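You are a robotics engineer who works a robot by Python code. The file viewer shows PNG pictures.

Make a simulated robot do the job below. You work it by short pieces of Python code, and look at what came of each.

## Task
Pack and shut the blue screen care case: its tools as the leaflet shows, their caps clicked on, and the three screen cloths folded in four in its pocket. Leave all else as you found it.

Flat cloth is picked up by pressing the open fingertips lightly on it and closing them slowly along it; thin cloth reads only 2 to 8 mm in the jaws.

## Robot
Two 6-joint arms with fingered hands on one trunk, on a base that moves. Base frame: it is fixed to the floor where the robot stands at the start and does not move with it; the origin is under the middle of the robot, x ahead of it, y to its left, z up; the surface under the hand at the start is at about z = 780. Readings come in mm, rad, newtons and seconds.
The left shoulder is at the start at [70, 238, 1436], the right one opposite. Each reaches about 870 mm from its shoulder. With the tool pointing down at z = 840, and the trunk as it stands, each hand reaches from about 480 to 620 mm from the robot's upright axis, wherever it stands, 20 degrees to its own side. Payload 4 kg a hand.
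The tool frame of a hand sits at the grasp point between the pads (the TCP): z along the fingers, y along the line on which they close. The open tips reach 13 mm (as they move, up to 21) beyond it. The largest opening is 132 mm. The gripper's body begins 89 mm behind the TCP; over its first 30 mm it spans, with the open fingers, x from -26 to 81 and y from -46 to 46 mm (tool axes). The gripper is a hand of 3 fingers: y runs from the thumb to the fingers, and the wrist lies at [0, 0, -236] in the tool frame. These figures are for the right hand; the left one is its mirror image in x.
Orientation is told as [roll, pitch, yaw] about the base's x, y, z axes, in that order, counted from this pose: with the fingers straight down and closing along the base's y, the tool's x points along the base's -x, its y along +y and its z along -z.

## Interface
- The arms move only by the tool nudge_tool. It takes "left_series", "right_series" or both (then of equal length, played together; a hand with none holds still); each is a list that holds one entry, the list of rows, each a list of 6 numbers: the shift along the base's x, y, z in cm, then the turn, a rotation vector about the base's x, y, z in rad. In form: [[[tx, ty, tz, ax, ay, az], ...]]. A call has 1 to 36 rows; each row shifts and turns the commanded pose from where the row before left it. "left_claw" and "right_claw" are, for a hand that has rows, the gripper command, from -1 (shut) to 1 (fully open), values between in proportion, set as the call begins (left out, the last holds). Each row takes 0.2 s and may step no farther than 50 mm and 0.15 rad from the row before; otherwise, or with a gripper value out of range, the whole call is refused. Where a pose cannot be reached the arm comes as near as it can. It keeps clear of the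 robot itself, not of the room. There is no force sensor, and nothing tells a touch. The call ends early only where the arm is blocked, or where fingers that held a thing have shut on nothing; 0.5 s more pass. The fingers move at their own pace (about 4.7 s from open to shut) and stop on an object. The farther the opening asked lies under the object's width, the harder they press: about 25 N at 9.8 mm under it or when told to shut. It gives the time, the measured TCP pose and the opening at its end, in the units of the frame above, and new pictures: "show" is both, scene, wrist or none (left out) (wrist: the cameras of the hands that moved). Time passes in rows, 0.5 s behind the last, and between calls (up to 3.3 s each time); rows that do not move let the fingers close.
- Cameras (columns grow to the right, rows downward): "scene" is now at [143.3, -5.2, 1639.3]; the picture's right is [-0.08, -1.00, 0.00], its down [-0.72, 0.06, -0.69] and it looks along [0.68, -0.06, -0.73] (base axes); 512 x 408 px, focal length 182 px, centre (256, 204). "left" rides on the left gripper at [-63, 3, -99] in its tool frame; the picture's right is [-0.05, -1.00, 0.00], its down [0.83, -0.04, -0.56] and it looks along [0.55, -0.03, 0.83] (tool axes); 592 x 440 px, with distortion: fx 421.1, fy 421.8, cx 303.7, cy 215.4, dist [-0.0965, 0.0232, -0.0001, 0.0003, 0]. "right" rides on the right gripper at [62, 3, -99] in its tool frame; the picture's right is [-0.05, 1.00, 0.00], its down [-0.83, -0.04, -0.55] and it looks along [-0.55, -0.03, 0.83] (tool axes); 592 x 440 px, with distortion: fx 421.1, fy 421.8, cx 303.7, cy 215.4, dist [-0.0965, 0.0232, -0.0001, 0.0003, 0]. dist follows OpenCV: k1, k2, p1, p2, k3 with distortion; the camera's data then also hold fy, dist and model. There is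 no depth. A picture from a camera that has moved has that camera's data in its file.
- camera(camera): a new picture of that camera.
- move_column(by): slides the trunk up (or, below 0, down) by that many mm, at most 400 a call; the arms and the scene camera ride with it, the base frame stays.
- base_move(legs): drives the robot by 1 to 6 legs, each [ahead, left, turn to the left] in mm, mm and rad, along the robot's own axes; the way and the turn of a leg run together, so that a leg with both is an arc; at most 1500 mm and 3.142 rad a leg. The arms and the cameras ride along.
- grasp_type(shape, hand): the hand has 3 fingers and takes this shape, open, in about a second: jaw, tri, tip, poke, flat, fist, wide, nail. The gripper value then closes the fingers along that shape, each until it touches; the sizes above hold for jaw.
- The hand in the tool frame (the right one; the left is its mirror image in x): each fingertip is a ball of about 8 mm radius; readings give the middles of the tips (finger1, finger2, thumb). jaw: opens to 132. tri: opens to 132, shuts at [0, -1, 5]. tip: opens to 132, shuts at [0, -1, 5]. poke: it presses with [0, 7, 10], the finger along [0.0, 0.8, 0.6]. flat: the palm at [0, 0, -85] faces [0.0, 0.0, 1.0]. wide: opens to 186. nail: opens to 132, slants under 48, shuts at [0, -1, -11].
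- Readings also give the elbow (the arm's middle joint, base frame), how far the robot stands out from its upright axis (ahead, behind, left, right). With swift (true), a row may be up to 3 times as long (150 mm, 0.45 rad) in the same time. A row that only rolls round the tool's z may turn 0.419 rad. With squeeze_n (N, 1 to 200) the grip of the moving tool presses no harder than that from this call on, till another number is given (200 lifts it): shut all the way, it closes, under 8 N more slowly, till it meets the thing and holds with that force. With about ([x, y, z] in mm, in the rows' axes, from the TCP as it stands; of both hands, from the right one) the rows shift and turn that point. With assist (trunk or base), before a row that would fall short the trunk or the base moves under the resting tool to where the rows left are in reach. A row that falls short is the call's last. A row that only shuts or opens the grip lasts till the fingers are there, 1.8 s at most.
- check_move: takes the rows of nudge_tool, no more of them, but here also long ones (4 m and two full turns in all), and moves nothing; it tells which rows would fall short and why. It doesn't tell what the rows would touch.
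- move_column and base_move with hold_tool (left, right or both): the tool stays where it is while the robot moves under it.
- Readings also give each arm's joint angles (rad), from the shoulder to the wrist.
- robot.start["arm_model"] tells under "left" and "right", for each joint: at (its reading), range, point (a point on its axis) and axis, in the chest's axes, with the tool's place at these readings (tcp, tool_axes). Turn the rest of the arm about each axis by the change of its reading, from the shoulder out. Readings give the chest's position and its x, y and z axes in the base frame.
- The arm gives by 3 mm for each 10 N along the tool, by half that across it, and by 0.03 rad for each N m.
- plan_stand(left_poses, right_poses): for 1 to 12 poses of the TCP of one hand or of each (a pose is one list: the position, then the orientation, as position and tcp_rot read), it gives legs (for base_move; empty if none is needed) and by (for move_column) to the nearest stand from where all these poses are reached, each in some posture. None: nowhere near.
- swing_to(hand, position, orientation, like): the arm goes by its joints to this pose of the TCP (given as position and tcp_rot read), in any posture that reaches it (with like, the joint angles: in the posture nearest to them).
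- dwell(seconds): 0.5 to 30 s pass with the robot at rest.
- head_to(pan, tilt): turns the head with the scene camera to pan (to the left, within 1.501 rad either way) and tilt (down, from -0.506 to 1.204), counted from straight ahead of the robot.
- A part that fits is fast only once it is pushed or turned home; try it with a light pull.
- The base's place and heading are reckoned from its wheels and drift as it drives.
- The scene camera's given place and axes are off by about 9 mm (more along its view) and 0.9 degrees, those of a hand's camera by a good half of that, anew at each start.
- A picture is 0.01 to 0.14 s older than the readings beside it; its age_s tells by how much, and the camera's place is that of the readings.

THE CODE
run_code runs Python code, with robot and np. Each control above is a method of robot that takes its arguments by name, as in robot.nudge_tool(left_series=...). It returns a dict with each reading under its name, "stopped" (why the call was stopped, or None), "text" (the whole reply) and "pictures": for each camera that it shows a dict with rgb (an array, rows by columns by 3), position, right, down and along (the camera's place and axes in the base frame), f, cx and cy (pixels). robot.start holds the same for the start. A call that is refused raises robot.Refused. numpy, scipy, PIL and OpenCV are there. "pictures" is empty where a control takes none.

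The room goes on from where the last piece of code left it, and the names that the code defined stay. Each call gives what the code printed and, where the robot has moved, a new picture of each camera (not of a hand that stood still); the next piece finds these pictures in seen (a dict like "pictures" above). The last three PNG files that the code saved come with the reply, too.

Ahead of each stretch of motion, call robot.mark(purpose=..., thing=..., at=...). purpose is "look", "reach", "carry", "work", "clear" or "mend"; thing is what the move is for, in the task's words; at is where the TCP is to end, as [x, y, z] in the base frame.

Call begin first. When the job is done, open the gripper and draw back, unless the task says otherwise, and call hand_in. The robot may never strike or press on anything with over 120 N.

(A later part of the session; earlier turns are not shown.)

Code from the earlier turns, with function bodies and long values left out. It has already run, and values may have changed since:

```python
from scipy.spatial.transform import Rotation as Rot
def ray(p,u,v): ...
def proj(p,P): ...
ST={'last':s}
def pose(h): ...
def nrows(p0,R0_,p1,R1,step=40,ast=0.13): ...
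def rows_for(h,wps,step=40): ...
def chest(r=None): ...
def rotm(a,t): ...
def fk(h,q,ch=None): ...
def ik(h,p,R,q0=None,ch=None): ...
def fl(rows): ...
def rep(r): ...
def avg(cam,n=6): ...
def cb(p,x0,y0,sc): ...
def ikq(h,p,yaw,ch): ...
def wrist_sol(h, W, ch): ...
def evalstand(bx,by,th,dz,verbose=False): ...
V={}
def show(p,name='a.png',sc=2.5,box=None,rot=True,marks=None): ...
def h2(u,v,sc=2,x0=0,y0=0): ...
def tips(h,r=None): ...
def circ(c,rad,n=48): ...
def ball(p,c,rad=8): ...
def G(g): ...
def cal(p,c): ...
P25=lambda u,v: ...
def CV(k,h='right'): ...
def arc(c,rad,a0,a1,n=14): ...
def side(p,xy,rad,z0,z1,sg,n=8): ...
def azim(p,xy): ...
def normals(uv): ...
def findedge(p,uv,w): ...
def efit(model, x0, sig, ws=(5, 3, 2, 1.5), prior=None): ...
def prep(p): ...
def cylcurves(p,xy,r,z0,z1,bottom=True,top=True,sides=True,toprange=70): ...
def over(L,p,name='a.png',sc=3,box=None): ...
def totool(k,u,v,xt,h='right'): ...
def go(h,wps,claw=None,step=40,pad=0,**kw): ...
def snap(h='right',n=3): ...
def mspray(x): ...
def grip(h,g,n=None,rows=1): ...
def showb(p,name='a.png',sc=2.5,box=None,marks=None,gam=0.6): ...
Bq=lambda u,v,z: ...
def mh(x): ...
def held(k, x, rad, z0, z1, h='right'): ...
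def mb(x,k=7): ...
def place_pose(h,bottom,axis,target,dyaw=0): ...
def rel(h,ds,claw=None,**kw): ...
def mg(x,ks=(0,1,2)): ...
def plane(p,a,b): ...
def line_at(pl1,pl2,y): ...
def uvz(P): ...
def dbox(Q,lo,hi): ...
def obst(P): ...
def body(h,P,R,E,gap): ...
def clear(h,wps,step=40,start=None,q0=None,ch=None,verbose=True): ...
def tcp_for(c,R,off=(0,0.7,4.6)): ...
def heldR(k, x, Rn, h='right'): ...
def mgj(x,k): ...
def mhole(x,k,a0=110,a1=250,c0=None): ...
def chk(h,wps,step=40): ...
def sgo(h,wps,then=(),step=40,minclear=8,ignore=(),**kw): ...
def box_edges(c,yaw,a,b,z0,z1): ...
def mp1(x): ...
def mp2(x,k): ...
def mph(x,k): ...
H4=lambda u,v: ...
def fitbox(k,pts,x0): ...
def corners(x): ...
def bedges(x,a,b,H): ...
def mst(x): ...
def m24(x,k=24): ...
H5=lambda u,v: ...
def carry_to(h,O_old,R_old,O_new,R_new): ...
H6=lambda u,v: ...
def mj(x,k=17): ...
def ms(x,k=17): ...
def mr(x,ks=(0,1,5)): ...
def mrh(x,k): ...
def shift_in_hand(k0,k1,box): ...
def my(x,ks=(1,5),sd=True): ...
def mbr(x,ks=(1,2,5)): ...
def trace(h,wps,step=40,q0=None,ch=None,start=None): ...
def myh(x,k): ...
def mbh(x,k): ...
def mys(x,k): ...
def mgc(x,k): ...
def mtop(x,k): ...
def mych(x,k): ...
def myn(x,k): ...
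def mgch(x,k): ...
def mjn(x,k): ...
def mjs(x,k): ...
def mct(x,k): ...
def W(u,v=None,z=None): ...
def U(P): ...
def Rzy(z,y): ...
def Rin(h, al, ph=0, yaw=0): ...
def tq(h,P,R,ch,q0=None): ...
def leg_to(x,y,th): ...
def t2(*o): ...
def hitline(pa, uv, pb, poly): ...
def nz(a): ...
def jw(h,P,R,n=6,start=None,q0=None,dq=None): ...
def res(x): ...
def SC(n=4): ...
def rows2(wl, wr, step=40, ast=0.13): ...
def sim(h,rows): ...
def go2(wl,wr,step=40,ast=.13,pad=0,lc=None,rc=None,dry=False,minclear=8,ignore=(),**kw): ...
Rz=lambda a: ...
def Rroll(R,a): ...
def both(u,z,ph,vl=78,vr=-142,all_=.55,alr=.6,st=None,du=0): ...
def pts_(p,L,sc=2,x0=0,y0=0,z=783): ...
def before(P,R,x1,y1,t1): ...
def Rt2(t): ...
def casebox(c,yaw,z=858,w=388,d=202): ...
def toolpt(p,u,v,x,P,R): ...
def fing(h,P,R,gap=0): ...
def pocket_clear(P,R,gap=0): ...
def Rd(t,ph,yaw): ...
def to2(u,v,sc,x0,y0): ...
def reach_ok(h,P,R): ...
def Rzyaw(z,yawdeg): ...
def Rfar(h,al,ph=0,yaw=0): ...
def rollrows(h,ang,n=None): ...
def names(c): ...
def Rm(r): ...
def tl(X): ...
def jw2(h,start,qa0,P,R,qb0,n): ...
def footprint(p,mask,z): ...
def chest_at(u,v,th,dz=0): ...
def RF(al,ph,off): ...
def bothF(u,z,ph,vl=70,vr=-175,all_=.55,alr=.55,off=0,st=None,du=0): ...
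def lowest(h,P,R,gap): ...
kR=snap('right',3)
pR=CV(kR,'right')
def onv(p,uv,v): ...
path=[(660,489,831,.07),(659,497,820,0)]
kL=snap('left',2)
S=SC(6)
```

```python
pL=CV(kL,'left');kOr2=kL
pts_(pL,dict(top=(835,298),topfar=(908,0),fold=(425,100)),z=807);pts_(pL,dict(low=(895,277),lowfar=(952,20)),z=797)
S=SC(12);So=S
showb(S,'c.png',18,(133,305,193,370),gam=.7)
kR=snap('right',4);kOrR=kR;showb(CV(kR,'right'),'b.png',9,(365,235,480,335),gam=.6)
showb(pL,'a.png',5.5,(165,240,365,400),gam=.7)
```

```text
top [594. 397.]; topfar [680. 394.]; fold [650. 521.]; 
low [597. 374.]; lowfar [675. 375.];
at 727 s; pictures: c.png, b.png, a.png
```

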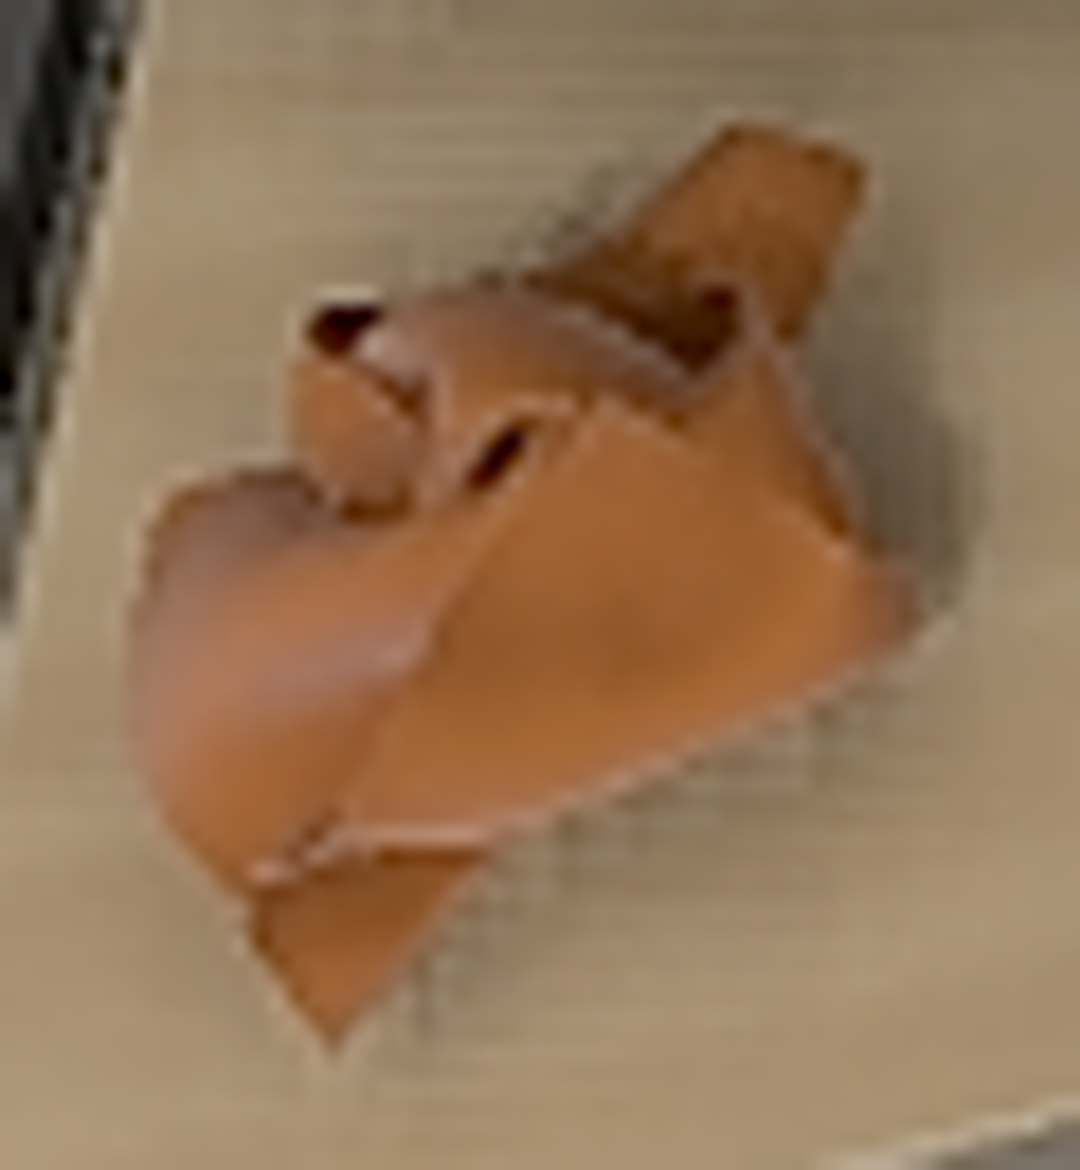

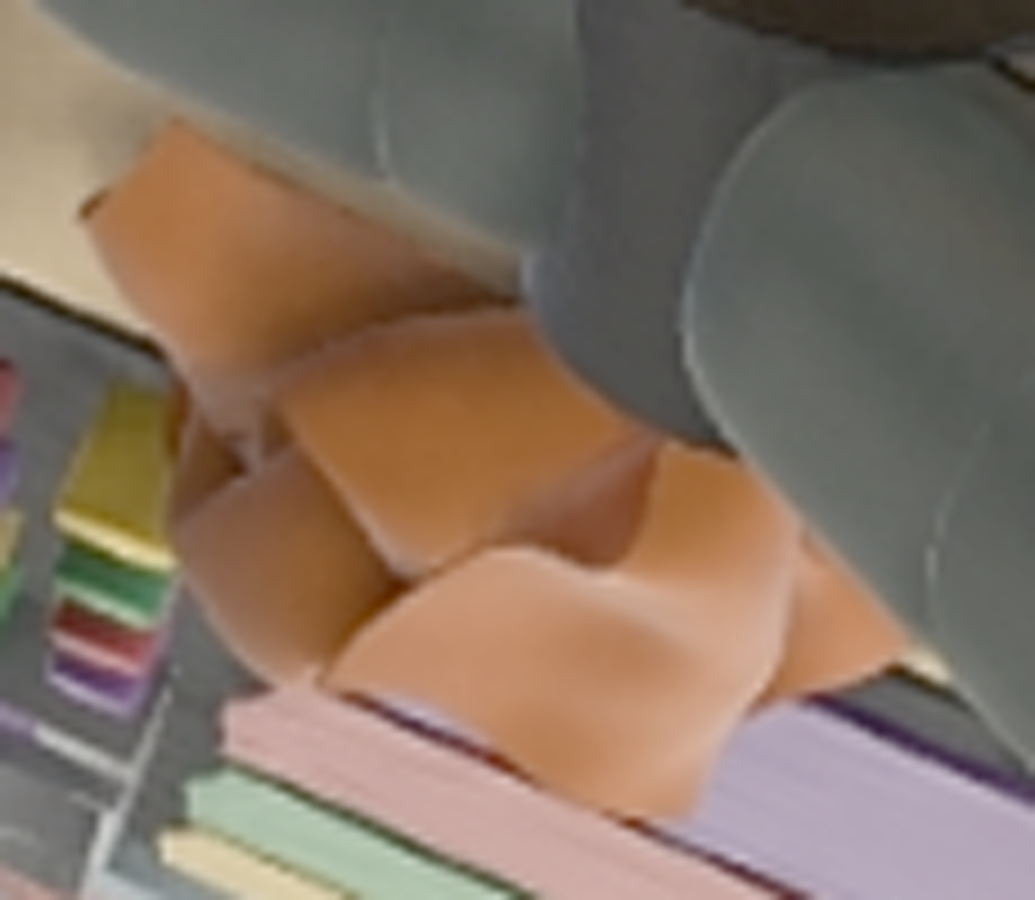

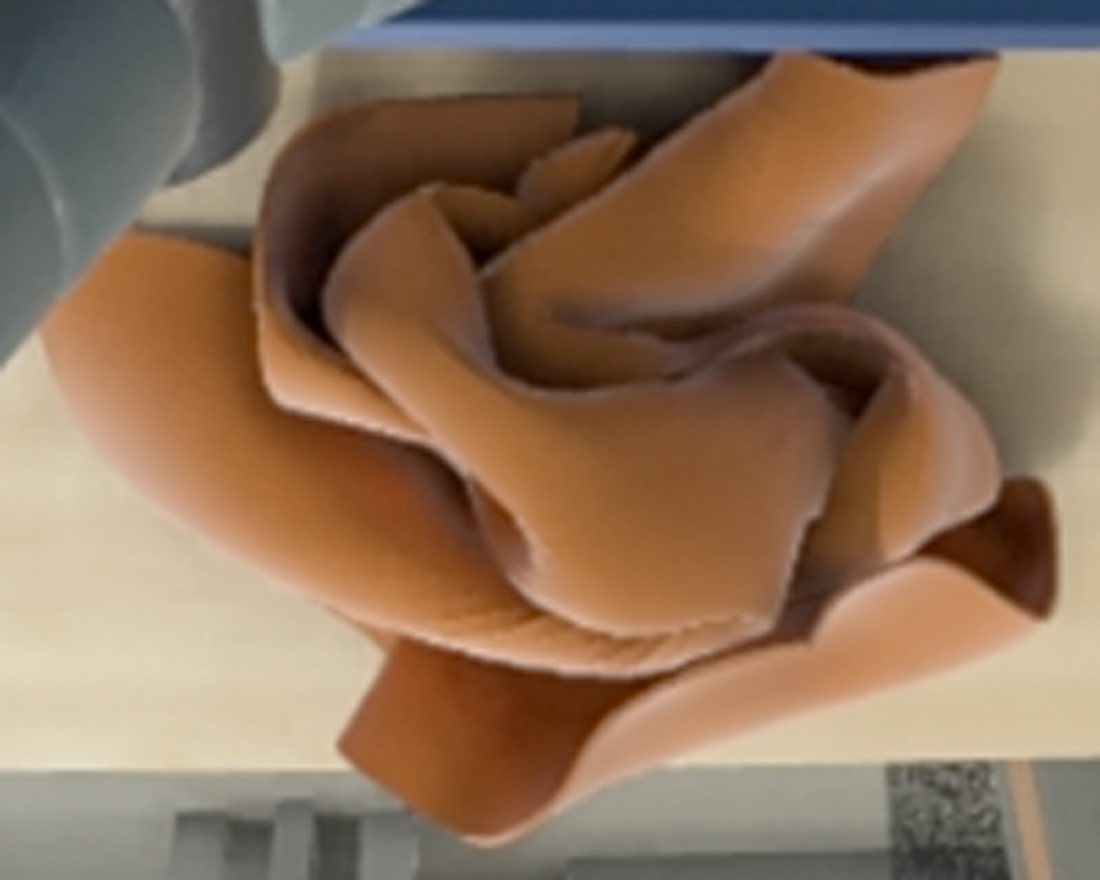

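```python
pL=CV(kOr2,'left');pR=CV(kOrR,'right')
L_=lambda u,v:to2(u,v,5.5,165,240);S_=lambda u,v:to2(u,v,18,133,305);R_=lambda u,v:to2(u,v,9,365,235)
print('K1',t2((kOr2,*L_(812,640)),(So,*S_(600,400))), t2((kOr2,*L_(812,640)),(kOrR,*R_(325,680))))
polyl=[S_(*p) for p in [(600,400),(520,480),(450,600),(400,720),(335,825),(255,875)]]
for uv in [(740,652),(660,682),(600,735),(555,810),(485,845)]: print('ledge',hitline(pL,L_(*uv),So,polyl))
polyr=[S_(*p) for p in [(600,400),(680,430),(770,500),(850,555),(915,590)]]
for uv in [(840,597),(890,567),(935,555),(1000,595),(1040,617)]: print('redge',hitline(pL,L_(*uv),So,polyr))
print('roll-left',t2((kOr2,*L_(485,845)),(So,*S_(255,875))),t2((kOr2,*L_(485,845)),(kOrR,*R_(685,820))))
pts_(So,dict(K2=(335,1052),K2a=(250,925),K2b=(485,860),far=(745,120),far2=(865,160)),18,133,305,z=782)
pts_(pL,dict(K3=(578,97)),5.5,165,240,z=782)
print('heap top',t2((kOr2,*L_(778,620)),(So,*S_(580,405))))
```

```text
K1 (array([442.8, 458.9, 844.4]), [0.5, 0.5]) (array([438. , 458. , 841.7]), [1.0, 1.0])
ledge (array([437.5, 467.9, 841.6]), np.float64(0.1))
ledge (array([427.9, 478.5, 839. ]), np.float64(0.1))
ledge (array([415. , 486.8, 838.2]), np.float64(0.1))
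ledge (array([397.8, 493.3, 838.6]), np.float64(0.1))
ledge (array([385. , 504. , 835.7]), np.float64(0.1))
redge (array([440. , 453.5, 834.9]), np.float64(0.0))
redge (array([434.3, 444.8, 825.3]), np.float64(0.0))
redge (array([426.4, 436.3, 817. ]), np.float64(0.1))
redge (array([418.2, 425.7, 818.4]), np.float64(0.1))
redge (array([412.7, 418.9, 818.5]), np.float64(0.1))
roll-left (array([381.7, 509.5, 836.5]), [6.0, 6.0]) (array([378.5, 504.2, 832.5]), [0.9, 0.9])
K2 [359. 520.]; K2a [383. 539.]; K2b [383. 495.]; far [508. 456.]; far2 [494. 429.]; 
K3 [487. 489.]; 
heap top (array([443.6, 463.5, 841.6]), [0.7, 0.7])
at 727 s; pictures: none, as the robot has not moved
```

```python
print('a',t2((kOr2,*L_(338,745)),(So,*S_(335,1052))))
print('b',t2((kOr2,*L_(338,745)),(So,*S_(255,875))))
print('c',t2((kOr2,*L_(338,745)),(So,*S_(250,925))))
print('d',t2((kOrR,*R_(905,650)),(So,*S_(335,1052))))
print('e',t2((kOrR,*R_(905,650)),(kOr2,*L_(338,745))))
print('f',t2((kOrR,*R_(745,715)),(kOr2,*L_(338,745))))
for X in [(359,520,782),(383,539,782),(380,504,833)]:
    print(X,((proj(pL,W(*X))[0]-[165,240]+.5)*5.5).round(),((proj(pR,W(*X))[0]-[365,235]+.5)*9).round(),((proj(So,W(*X))[0]-[133,305]+.5)*18).round())
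ks=[k for k in sorted(V) if k>=236 and V[k].get('hand')=='left']
for k in ks[:6]: print(k,U(V[k]['position']).round())
```

```text
a (array([356.6, 523.2, 793.3]), [7.7, 7.7])
b (array([384.4, 526.2, 816. ]), [1.2, 1.2])
c (array([377.6, 527.2, 811.4]), [0.8, 0.8])
d (array([356.3, 514.9, 792.6]), [1.3, 1.3])
e (array([351.7, 530.7, 790.9]), [2.0, 2.0])
f (array([373.3, 528.5, 809.6]), [0.7, 0.7])
(359, 520, 782) [401. 663.] [898. 586.] [ 333. 1054.]
(383, 539, 782) [282. 577.] [739. 544.] [251. 924.]
(380, 504, 833) [486. 848.] [675. 813.] [331. 865.]
238 [ 322.  336. 1259.]
242 [ 468.  -14. 1054.]
243 [466. -44. 894.]
245 [464. -44. 945.]
246 [ 493.  -33. 1104.]
247 [ 493.  -33. 1104.]
at 727 s; pictures: none, as the robot has not moved
```

```python
qL=ST['last']['left_joint angles']
for ph in (0,.2,.4):
  for al in (0,.2):
    R=Rin('left',al,ph,0)
    print(ph,al,[ (tq('left',W(362,517,z),R,chest(),[-.3,.3,0,1.9,.3,-1.6,0]),reach_ok('left',W(362,517,z),R)) for z in (792,900)])
print(chest())
```

```text
0 0 [(([-0.6, 0.42, 1.86, 0.37, -1.24, 0.27], np.float64(0.0)), True), (([-0.74, 0.78, 2.23, 0.56, -1.36, 0.6], np.float64(0.0)), True)]
0 0.2 [(([-0.63, 0.58, 1.8, 0.73, -1.09, 0.18], np.float64(0.0)), True), (([-0.87, 1.12, 2.16, 0.9, -0.94, 0.66], np.float64(0.0)), True)]
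0.2 0 [(([-0.73, 0.42, 1.91, 0.27, -0.96, 0.32], np.float64(0.0)), True), (([-0.92, 0.83, 2.29, 0.35, -1.09, 0.74], np.float64(0.0)), True)]
0.2 0.2 [(([-0.76, 0.58, 1.84, 0.66, -0.8, 0.18], np.float64(0.0)), True), (([-1.09, 1.25, 2.22, 0.52, -0.63, 0.99], np.float64(0.0)), True)]
0.4 0 [(([-0.83, 0.38, 1.9, 0.12, -0.67, 0.4], np.float64(0.0)), True), (([-1.05, 0.76, 2.29, 0.06, -0.85, 0.85], np.float64(0.0)), True)]
0.4 0.2 [(([-0.85, 0.54, 1.83, 0.59, -0.51, 0.14], np.float64(0.0)), True), (([-1.15, 1.08, 2.22, 0.13, -0.53, 1.1], np.float64(4.3)), False)]
(array([ 118.7,  199.7, 1413.6]), array([[ 1. ,  0.2,  0. ],
       [-0.2,  1. , -0. ],
       [-0. , -0. ,  1. ]]))
at 727 s; pictures: scene
```

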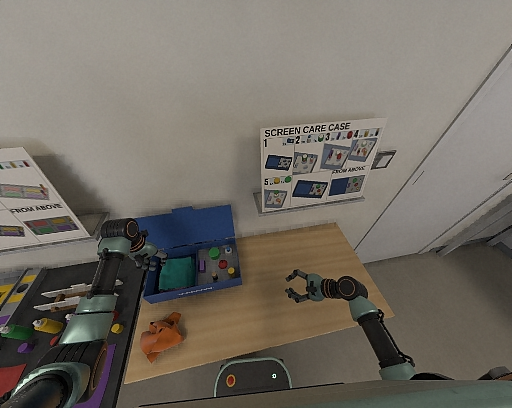

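```python
Ro=Rin('left',0.05,.15,0)
robot.mark(purpose='reach',thing='orange screen cloth corner',at=W(362,517,792).tolist())
n=12;p0,R0=pose('left');P1=W(350,517,872);rv=Rot.from_matrix(Ro@R0.T).as_rotvec()
wl=[]
for i in range(n):
    t=(i+1)/n;p=p0+(P1-p0)*t;p[2]=p0[2]+(P1[2]-p0[2])*t**3
    wl.append((p,Rot.from_rotvec(rv*t).as_matrix()@R0))
r=go2(wl,[None]*n,ast=.149,step=45,lc=G(26),pad=1)
kL=snap('left',3);showb(CV(kL,'left'),'a.png',2,gam=.7)
```

```text
left rows 13 err 0.0 q [-0.89, 0.76, 2.19, 0.44, -1.04, 0.6] q1min 0.38 {}
right rows 13 err 0.0 q [-0.31, 0.28, 1.76, 1.06, -1.08, 2.75] q1min 0.28 {}
hands apart 461 
left [391.1, 487.5, 871.5] [0.148, -0.047, -1.656] gap 25.0 | right [468.0, -50.6, 885.1] [-0.614, -0.599, 1.735] gap 23.0 | t 730.1 stopped None
at 730 s; pictures: scene, left, a.png
```

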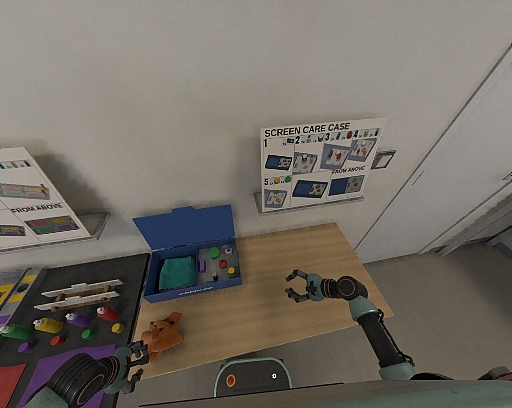

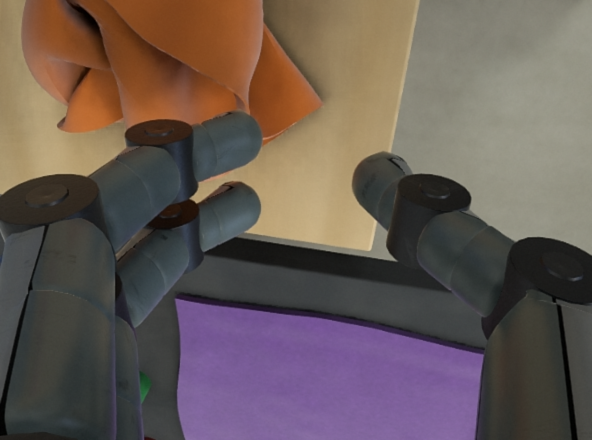

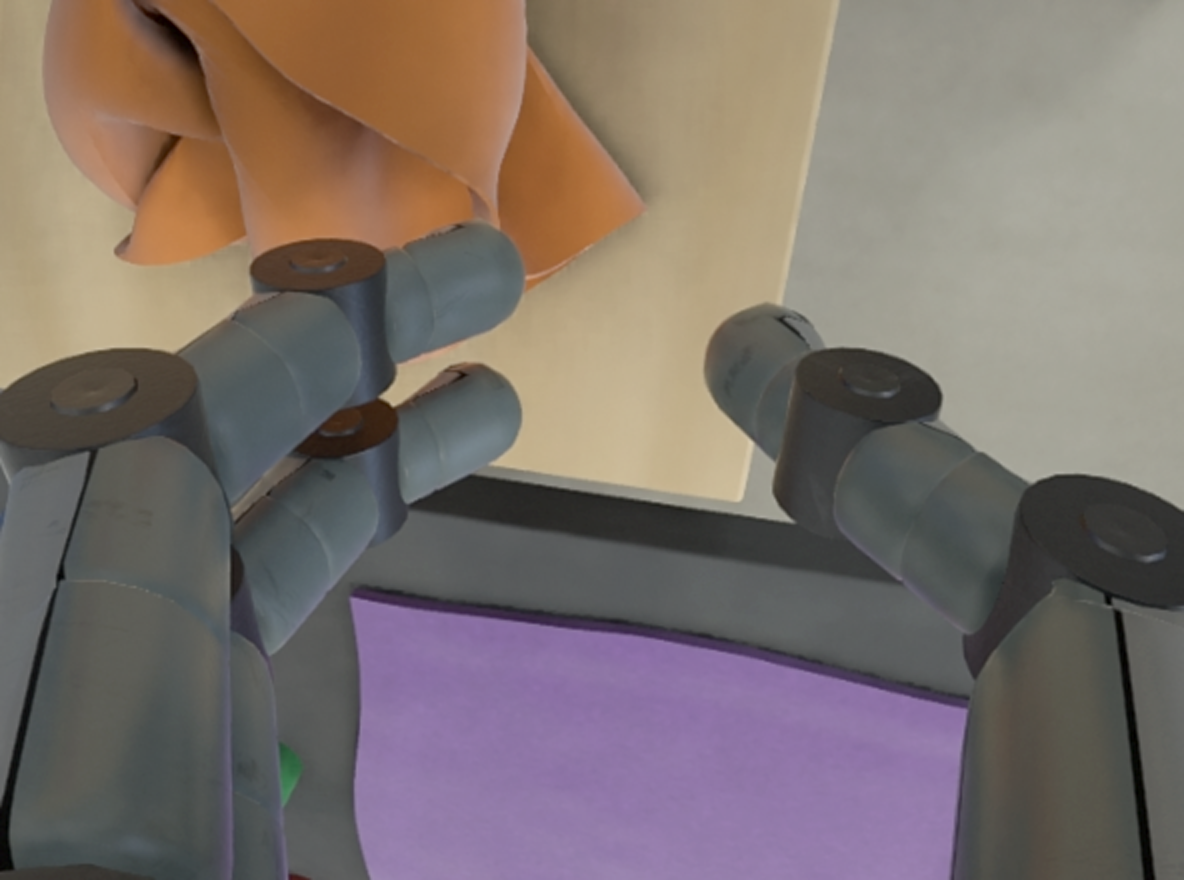

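```python
kO3=kL;p3=CV(kL,'left');kR=snap('right',4);pR2=CV(kR,'right')
print(t2((kO3,645,209),(So,*S_(335,1052))))
pts_(p3,dict(K2=(645,209),r1=(590,130),r2=(530,48),l1=(590,245),l2=(530,278),tc=(741,501),te=(835,0)),z=782)
pts_(p3,dict(K2=(645,209)),z=790)
print('left edge',[hitline(p3,uv,So,[S_(335,1052),S_(250,925),S_(245,900)]) for uv in [(590,245),(530,278)]])
print('right edge',[hitline(p3,uv,So,[S_(335,1052),S_(485,860),S_(520,820)]) for uv in [(590,130),(530,48)]])
print('roll',t2((kO3,475,190),(kOr2,*L_(485,845))))
showb(p3,'a.png',6,(220,0,350,160),gam=.7);showb(pR2,'b.png',12,(420,270,490,335),gam=.6)
```

```text
(array([353.9, 509.5, 808.4]), [1.5, 1.5])
K2 [355. 518.]; r1 [369. 501.]; r2 [383. 484.]; l1 [367. 528.]; l2 [382. 538.]; tc [322. 597.]; te [319. 470.]; 
K2 [354. 515.]; 
left edge [(array([370.2, 534.2, 763.2]), np.float64(0.0)), (array([380. , 534.1, 791.3]), np.float64(0.0))]
right edge [(array([361.2, 491.2, 829.5]), np.float64(0.0)), (array([369.7, 477.5, 838.6]), np.float64(0.0))]
roll (array([380.8, 503.3, 832.7]), [0.9, 0.9])
at 730 s; pictures: a.png, b.png
```

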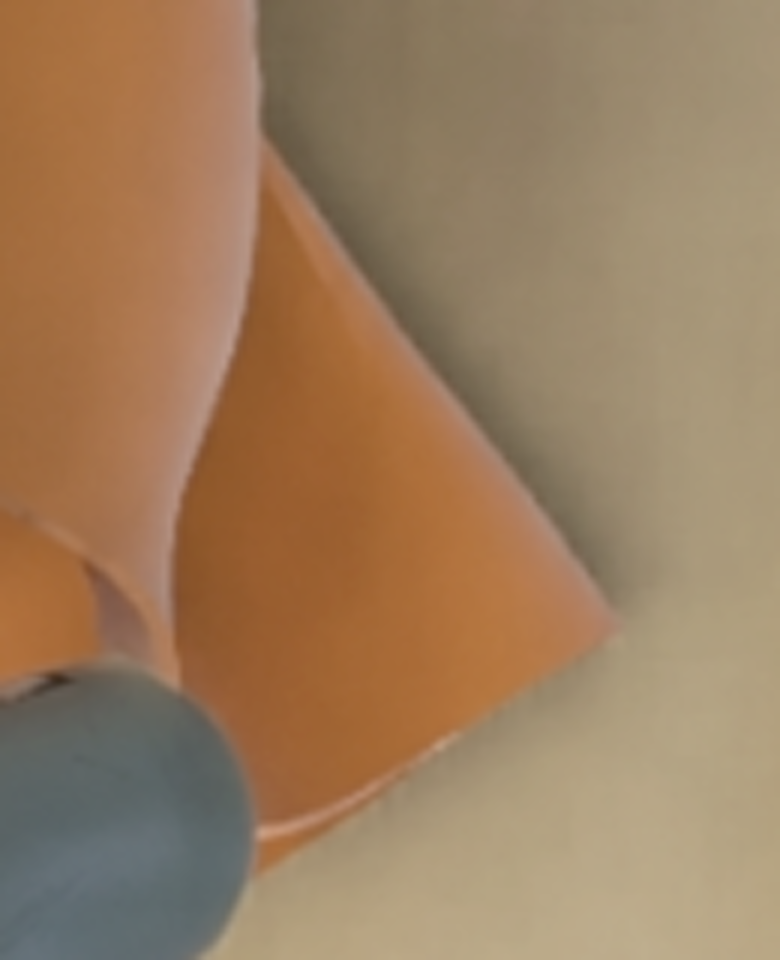

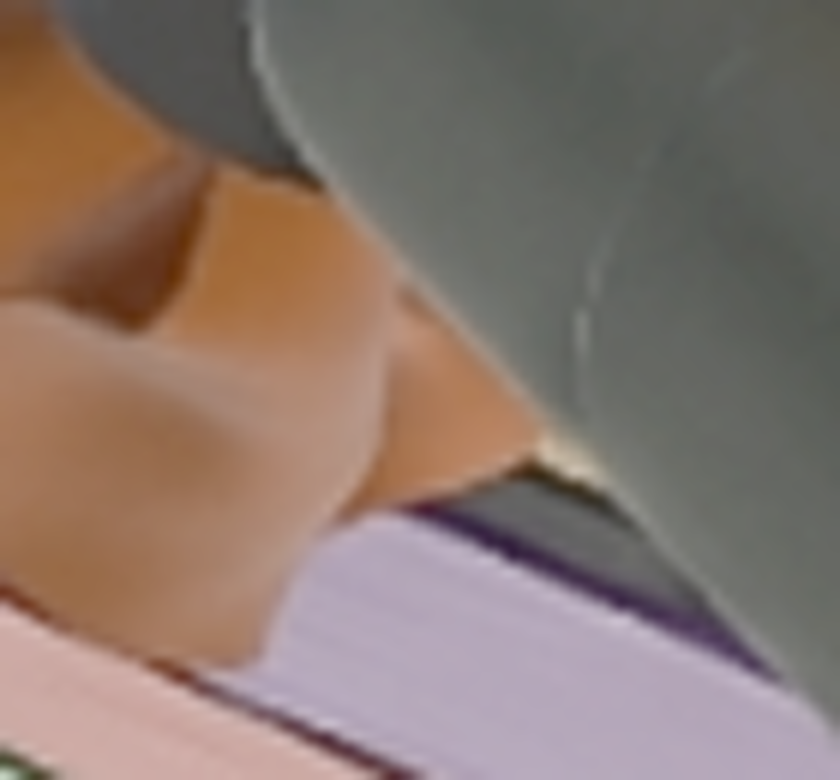

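```python
Ro=Rin('left',0.1,.08,.15)
Pg=W(377,516,815)
robot.mark(purpose='reach',thing='orange screen cloth',at=Pg.tolist())
r=go2([(W(374,517,845),Ro,14),(Pg,Ro,12)],[None]*2,lc=G(21),pad=0)
kL=snap('left',1);showb(CV(kL,'left'),'b.png',2,gam=.7)
```

```text
left rows 6 err 0.0 q [-0.66, 0.55, 1.93, 0.51, -1.11, 0.46] q1min 0.55 {}
right rows 6 err 0.0 q [-0.3, 0.28, 1.76, 1.05, -1.08, 2.75] q1min 0.28 {}
hands apart 458 
left [417.4, 484.4, 815.5] [0.082, -0.103, -1.513] gap 22.1 | right [468.2, -50.7, 885.0] [-0.614, -0.599, 1.735] gap 23.0 | t 732.3 stopped None
at 732 s; pictures: scene, left, b.png
```

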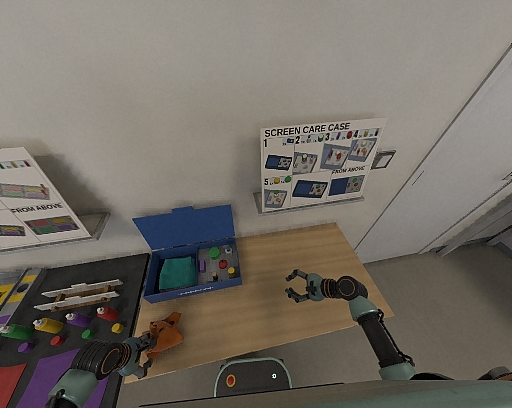

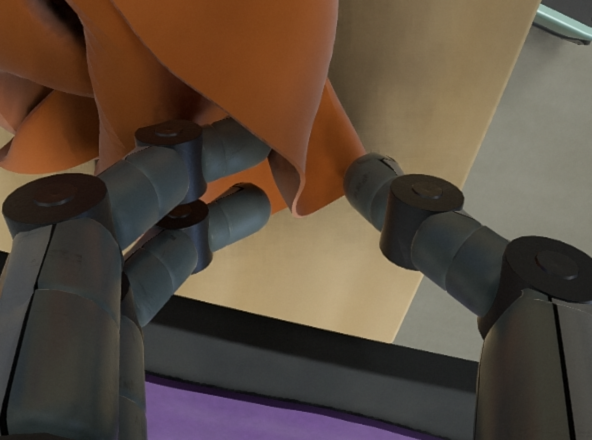

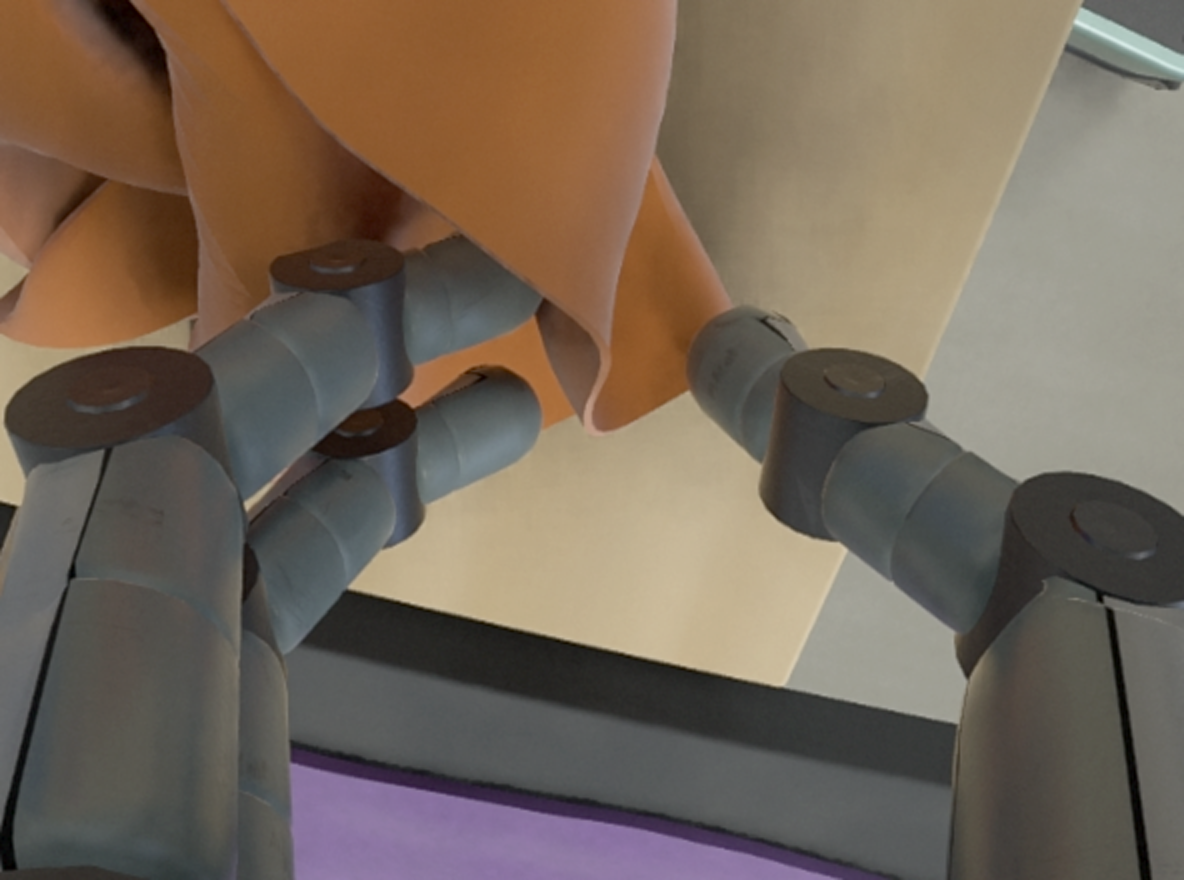

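```python
r=go2([(W(378,512,813),Ro,3)],[None],lc=-1,squeeze_n=25,pad=4);print(r['left_fingertips'])
RHL=Rzyaw((.3,-.4,-.87),0)
print(tq('left',W(440,420,1105),RHL,chest(),[0,.5,0,2.3,.8,-1.7,.3]))
robot.mark(purpose='carry',thing='orange screen cloth',at=W(440,420,1180).tolist())
wl=[(W(382,506,860),Ro,16),(W(405,480,950),Rzyaw((.15,-.2,-.97),5),30),(W(440,420,1105),RHL,35)]
go2(wl,[None]*3,dry=True)
```

```text
left rows 6 err 0.0 q [-0.65, 0.53, 1.93, 0.5, -1.12, 0.45] q1min 0.53 {}
right rows 6 err 0.0 q [-0.31, 0.28, 1.76, 1.05, -1.08, 2.75] q1min 0.28 {}
hands apart 454 
left [417.8, 480.1, 813.1] [0.082, -0.103, -1.513] gap 0.0 | right [468.1, -50.7, 885.0] [-0.614, -0.599, 1.735] gap 23.0 | t 734.0 stopped None
[[-12.3, 3.9, 5.4], [11.8, 4.9, 7.2], [-0.6, -8.3, 4.3]]
([-0.46, 1.57, 2.51, 1.18, -0.91, 1.05], np.float64(43.5))
left rows 12 err 43.5 q [-0.46, 1.57, 2.51, 1.18, -0.91, 1.05] q1min 0.57 {}
right rows 12 err 0.0 q [-0.31, 0.28, 1.76, 1.05, -1.08, 2.75] q1min 0.28 {}
hands apart 453 left hand would fall short: row 8, 9, 10, 11, 12 (row 8: the arm can't take that pose from this posture; short by 17.0 mm and 0.035 rad; the last pose is in reach with the trunk moved by -350.0 mm; with assist the robot looks for a place from which the rows are in reach)
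left fingertips at the last pose, as now bent (base frame): [[474.0, 370.0, 1106.0], [481.0, 391.0, 1096.0], [468.0, 381.0, 1098.0]]
right fingertips at the last pose, as now bent (base frame): [[456.0, -54.0, 866.0], [453.0, -35.0, 879.0], [488.0, -52.0, 892.0]]
at 734 s; pictures: scene, left
```

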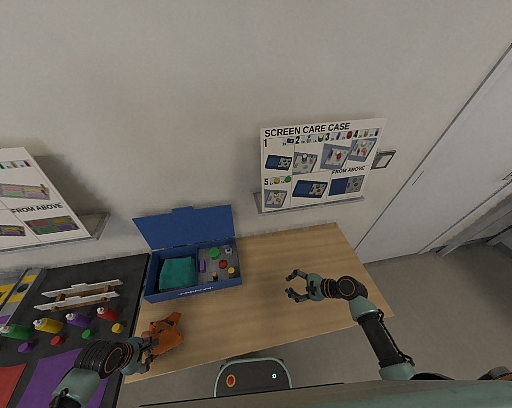

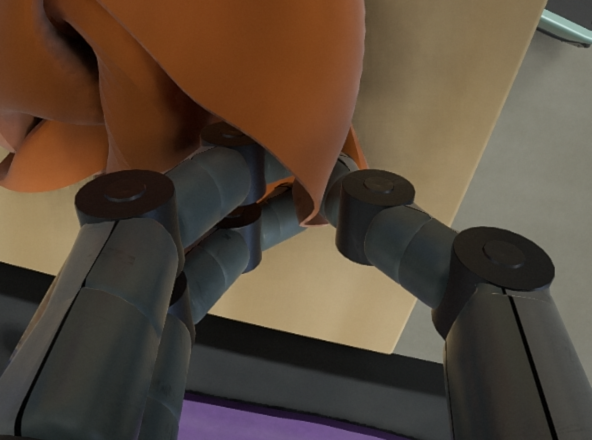

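```python
bu,bv,_=U([*ST['last']['robot x, y, heading'][:2],0]);th=ST['last']['robot x, y, heading'][2]
ch=chest_at(bu,bv,th,75)
for P in [(470,400,1150),(480,360,1150),(490,340,1160),(470,340,1150)]:
    for z in [(.2,-.35,-.91),(.3,-.4,-.87),(.1,-.45,-.89)]:
        print(P,z,tq('left',W(*P),Rzyaw(z,0),ch,[0,.5,0,2.3,.8,-1.7,.3]))
```

```text
(470, 400, 1150) (0.2, -0.35, -0.91) ([-0.38, 1.15, 2.49, 1.06, -1.23, 0.91], np.float64(0.0))
(470, 400, 1150) (0.3, -0.4, -0.87) ([-0.6, 1.57, 2.51, 0.9, -0.75, 1.19], np.float64(6.9))
(470, 400, 1150) (0.1, -0.45, -0.89) ([-0.4, 1.31, 2.39, 1.33, -1.05, 0.83], np.float64(0.0))
(480, 360, 1150) (0.2, -0.35, -0.91) ([-0.18, 0.48, 2.47, 0.78, -1.8, 0.64], np.float64(0.0))
(480, 360, 1150) (0.3, -0.4, -0.87) ([-0.31, 0.67, 2.51, 0.81, -1.5, 0.67], np.float64(1.8))
(480, 360, 1150) (0.1, -0.45, -0.89) ([-0.16, 0.66, 2.38, 1.05, -1.66, 0.72], np.float64(0.0))
(490, 340, 1160) (0.2, -0.35, -0.91) ([-0.09, 0.26, 2.46, 0.62, -1.98, 0.53], np.float64(0.0))
(490, 340, 1160) (0.3, -0.4, -0.87) ([-0.21, 0.39, 2.51, 0.68, -1.73, 0.55], np.float64(0.0))
(490, 340, 1160) (0.1, -0.45, -0.89) ([-0.07, 0.45, 2.37, 0.93, -1.85, 0.68], np.float64(0.0))
(470, 340, 1150) (0.2, -0.35, -0.91) ([-0.18, 0.25, 2.5, 0.6, -1.94, 0.51], np.float64(0.0))
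(470, 340, 1150) (0.3, -0.4, -0.87) ([-0.28, 0.42, 2.51, 0.7, -1.68, 0.54], np.float64(8.9))
(470, 340, 1150) (0.1, -0.45, -0.89) ([-0.15, 0.48, 2.42, 0.92, -1.8, 0.68], np.float64(0.0))
at 734 s; pictures: none, as the robot has not moved
```

```python
r=robot.move_column(by=75);rep(r)
RHL=Rzyaw((.2,-.38,-.9),0)
wl=[(W(405,480,960),Rzyaw((.1,-.18,-.98),5),30),(W(450,410,1085),Rzyaw((.16,-.33,-.93),2),35),(W(480,362,1155),RHL,30)]
r=go2(wl,[None]*3,pad=1)
S=SC(4);showb(S,'c.png',8,(100,200,250,340),gam=.7)
kR=snap('right',2);showb(CV(kR,'right'),'b.png',2,gam=.6)
```

```text
left [418.5, 479.7, 887.7] [0.082, -0.103, -1.513] gap 0.0 | right [468.4, -51.1, 959.7] [-0.614, -0.599, 1.735] gap 23.0 | t 735.7 stopped None
left rows 13 err 0.0 q [-0.2, 0.6, 2.48, 0.88, -1.7, 0.7] q1min 0.58 {}
right rows 13 err 0.0 q [-0.3, 0.28, 1.76, 1.06, -1.08, 2.75] q1min 0.28 {}
hands apart 433 
left [507.0, 322.4, 1155.8] [0.23, -0.377, -1.733] gap 0.0 | right [468.4, -50.8, 960.1] [-0.614, -0.599, 1.735] gap 23.0 | t 739.1 stopped None
at 742 s; pictures: scene, right, left, c.png, b.png
```

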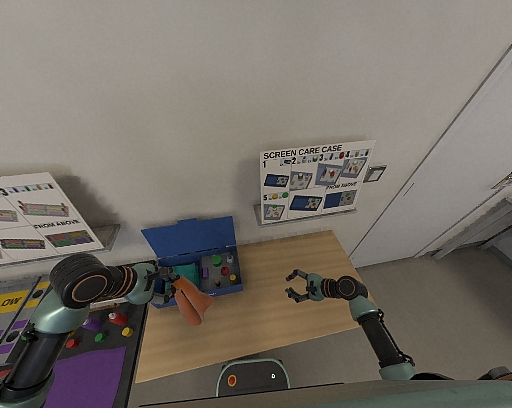

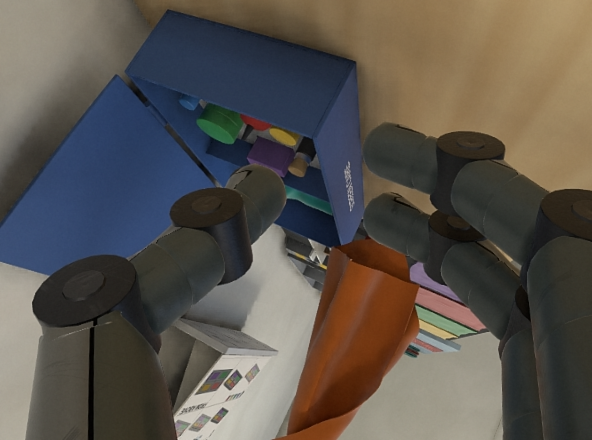

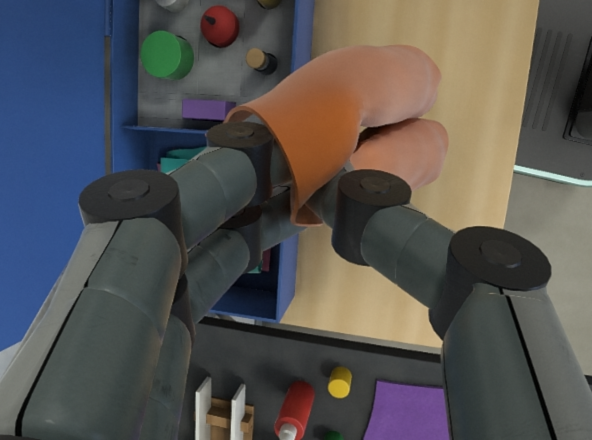

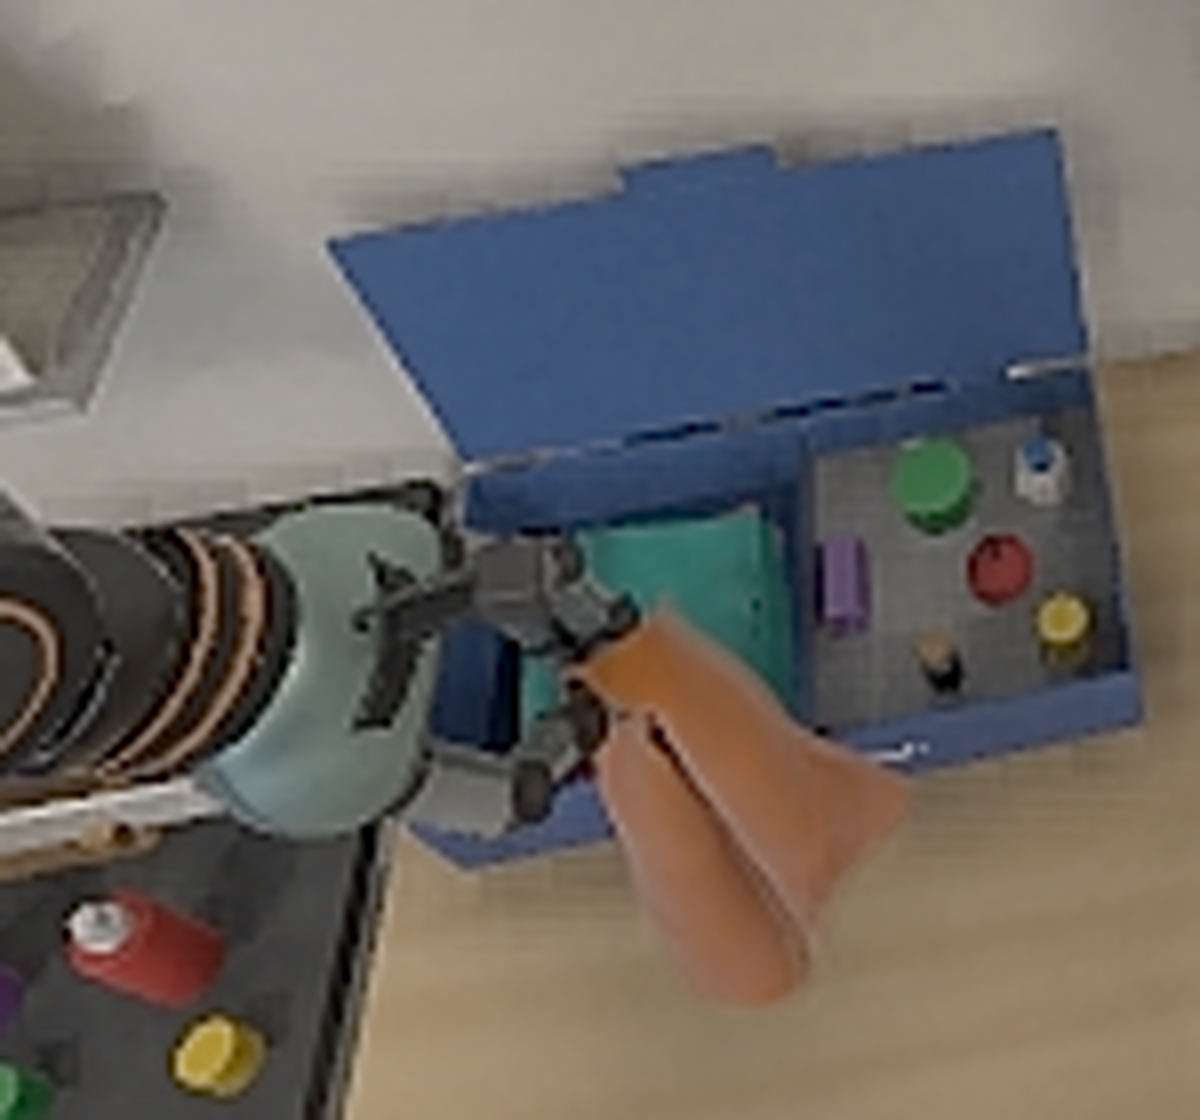

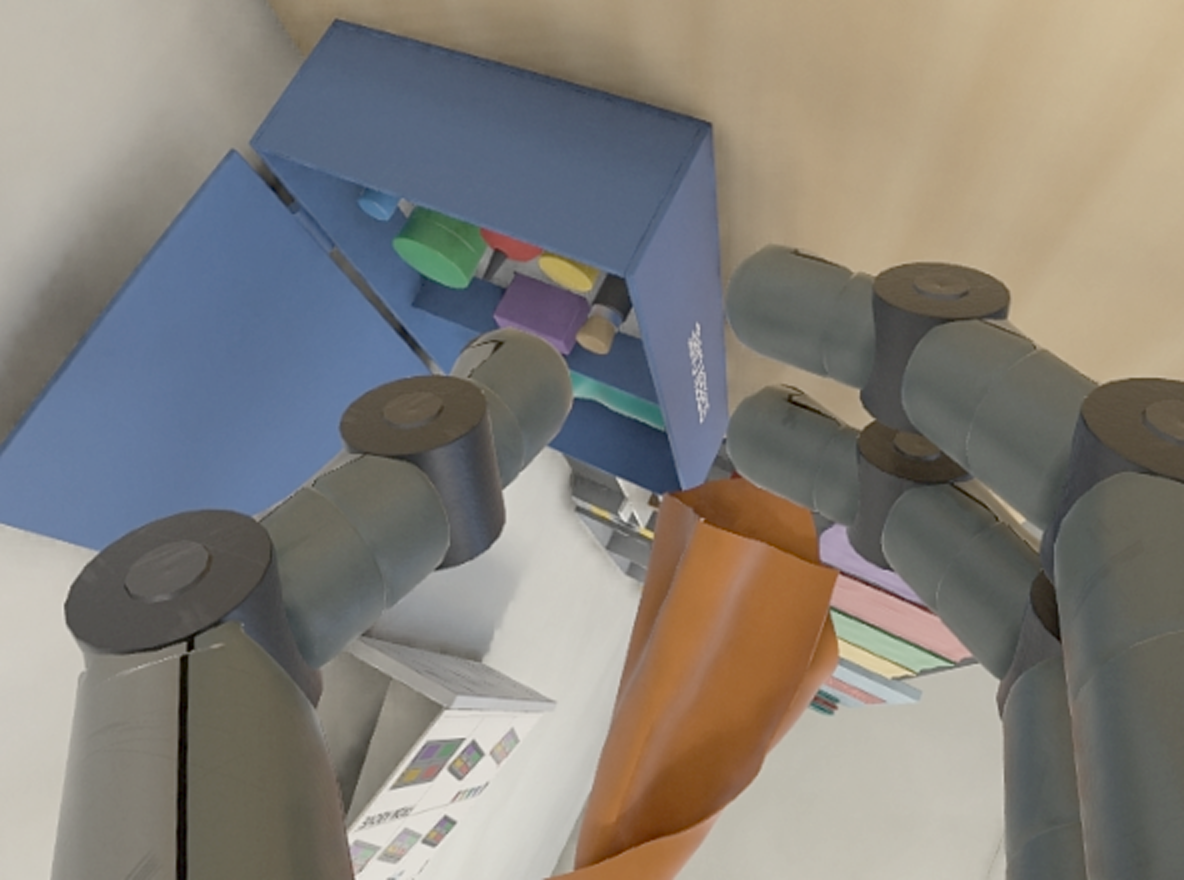

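```python
robot.mark(purpose='carry',thing='orange screen cloth',at=W(420,60,1190).tolist())
r=robot.base_move(legs=[leg_to(*W(-50,-52,0)[:2],-.085)]);rep(r);print(r['robot x, y, heading'],U(pose('left')[0]),U(pose('right')[0]))
Pl=W(430,75,1190);Rl=Rzyaw((.35,-.48,-.8),0)
Pr=W(410,-135,975);Rr=Rfar('right',1.45,0,-.15)
print(tq('left',Pl,Rl,chest(),ST['last']['left_joint angles']),tq('right',Pr,Rr,chest(),ST['last']['right_joint angles']))
robot.mark(purpose='reach',thing='orange screen cloth corner',at=Pr.tolist())
r=go2([(Pl,Rl)],[(Pr,Rr)],step=20,pad=3,rc=G(28))
kR=snap('right',2);showb(CV(kR,'right'),'b.png',2,gam=.6)
```

```text
left [314.9, 128.8, 1154.6] [0.229, -0.379, -1.592] gap 0.0 | right [328.8, -246.7, 959.9] [-0.613, -0.599, 1.874] gap 23.0 | t 744.0 stopped None
[-57.4, -46.4, -0.08] [ 303.4  153.9 1154.6] [ 347.7 -219.3  959.9]
([0.18, 0.02, 2.18, 0.55, -1.89, 0.2], np.float64(0.0)) ([0.23, 0.14, 0.81, 1.64, -1.48, 2.62], np.float64(0.0))
left rows 11 err 0.0 q [0.18, 0.02, 2.18, 0.55, -1.89, 0.2] q1min 0.02 {}
right rows 11 err 0.0 q [0.23, 0.14, 0.81, 1.64, -1.48, 2.62] q1min 0.14 {}
hands apart 324 
left [432.7, 37.4, 1190.7] [0.466, -0.454, -1.869] gap 0.0 | right [395.9, -169.5, 975.2] [-0.002, -1.45, 1.342] gap 28.8 | t 748.1 stopped None
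at 750 s; pictures: scene, right, left, b.png
```

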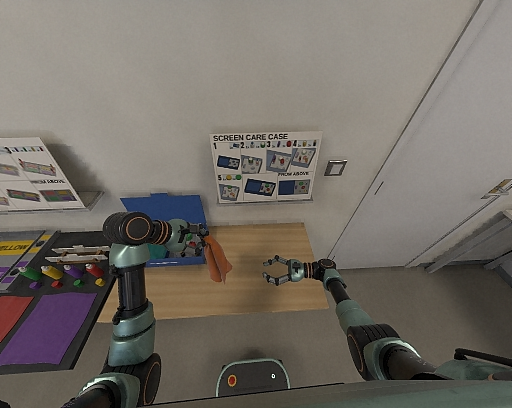

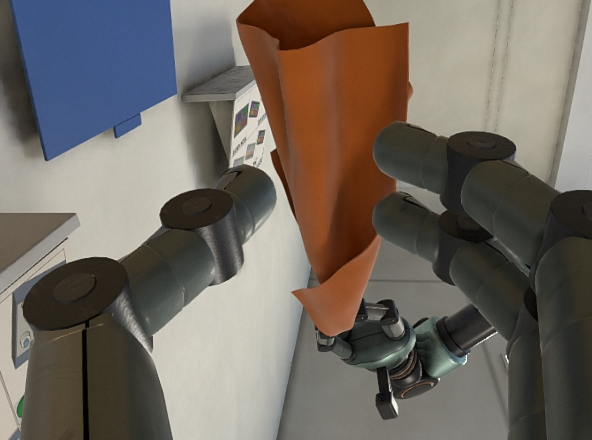

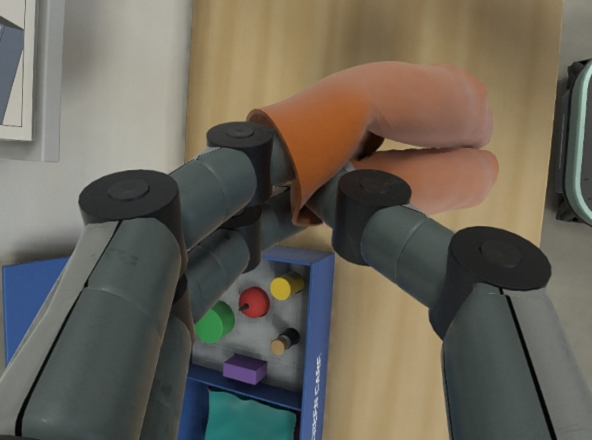

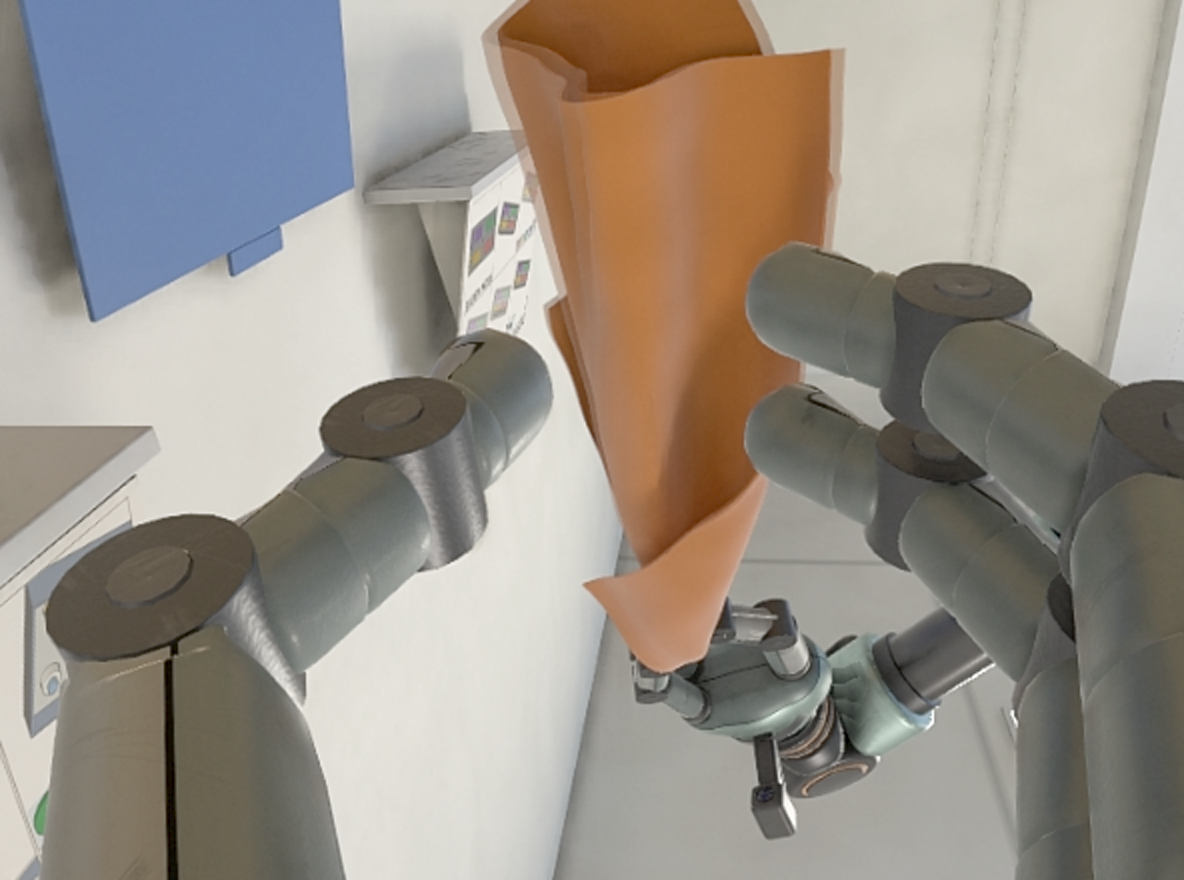

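```python
kR=snap('right',3);kL=snap('left',3);S=SC(8)
showb(CV(kR,'right'),'a.png',2,gam=.7);showb(CV(kL,'left'),'b.png',4,(220,30,520,250),gam=.7);showb(S,'c.png',15,(185,215,250,295),gam=.7)
```

```text
at 752 s; pictures: a.png, b.png, c.png
```

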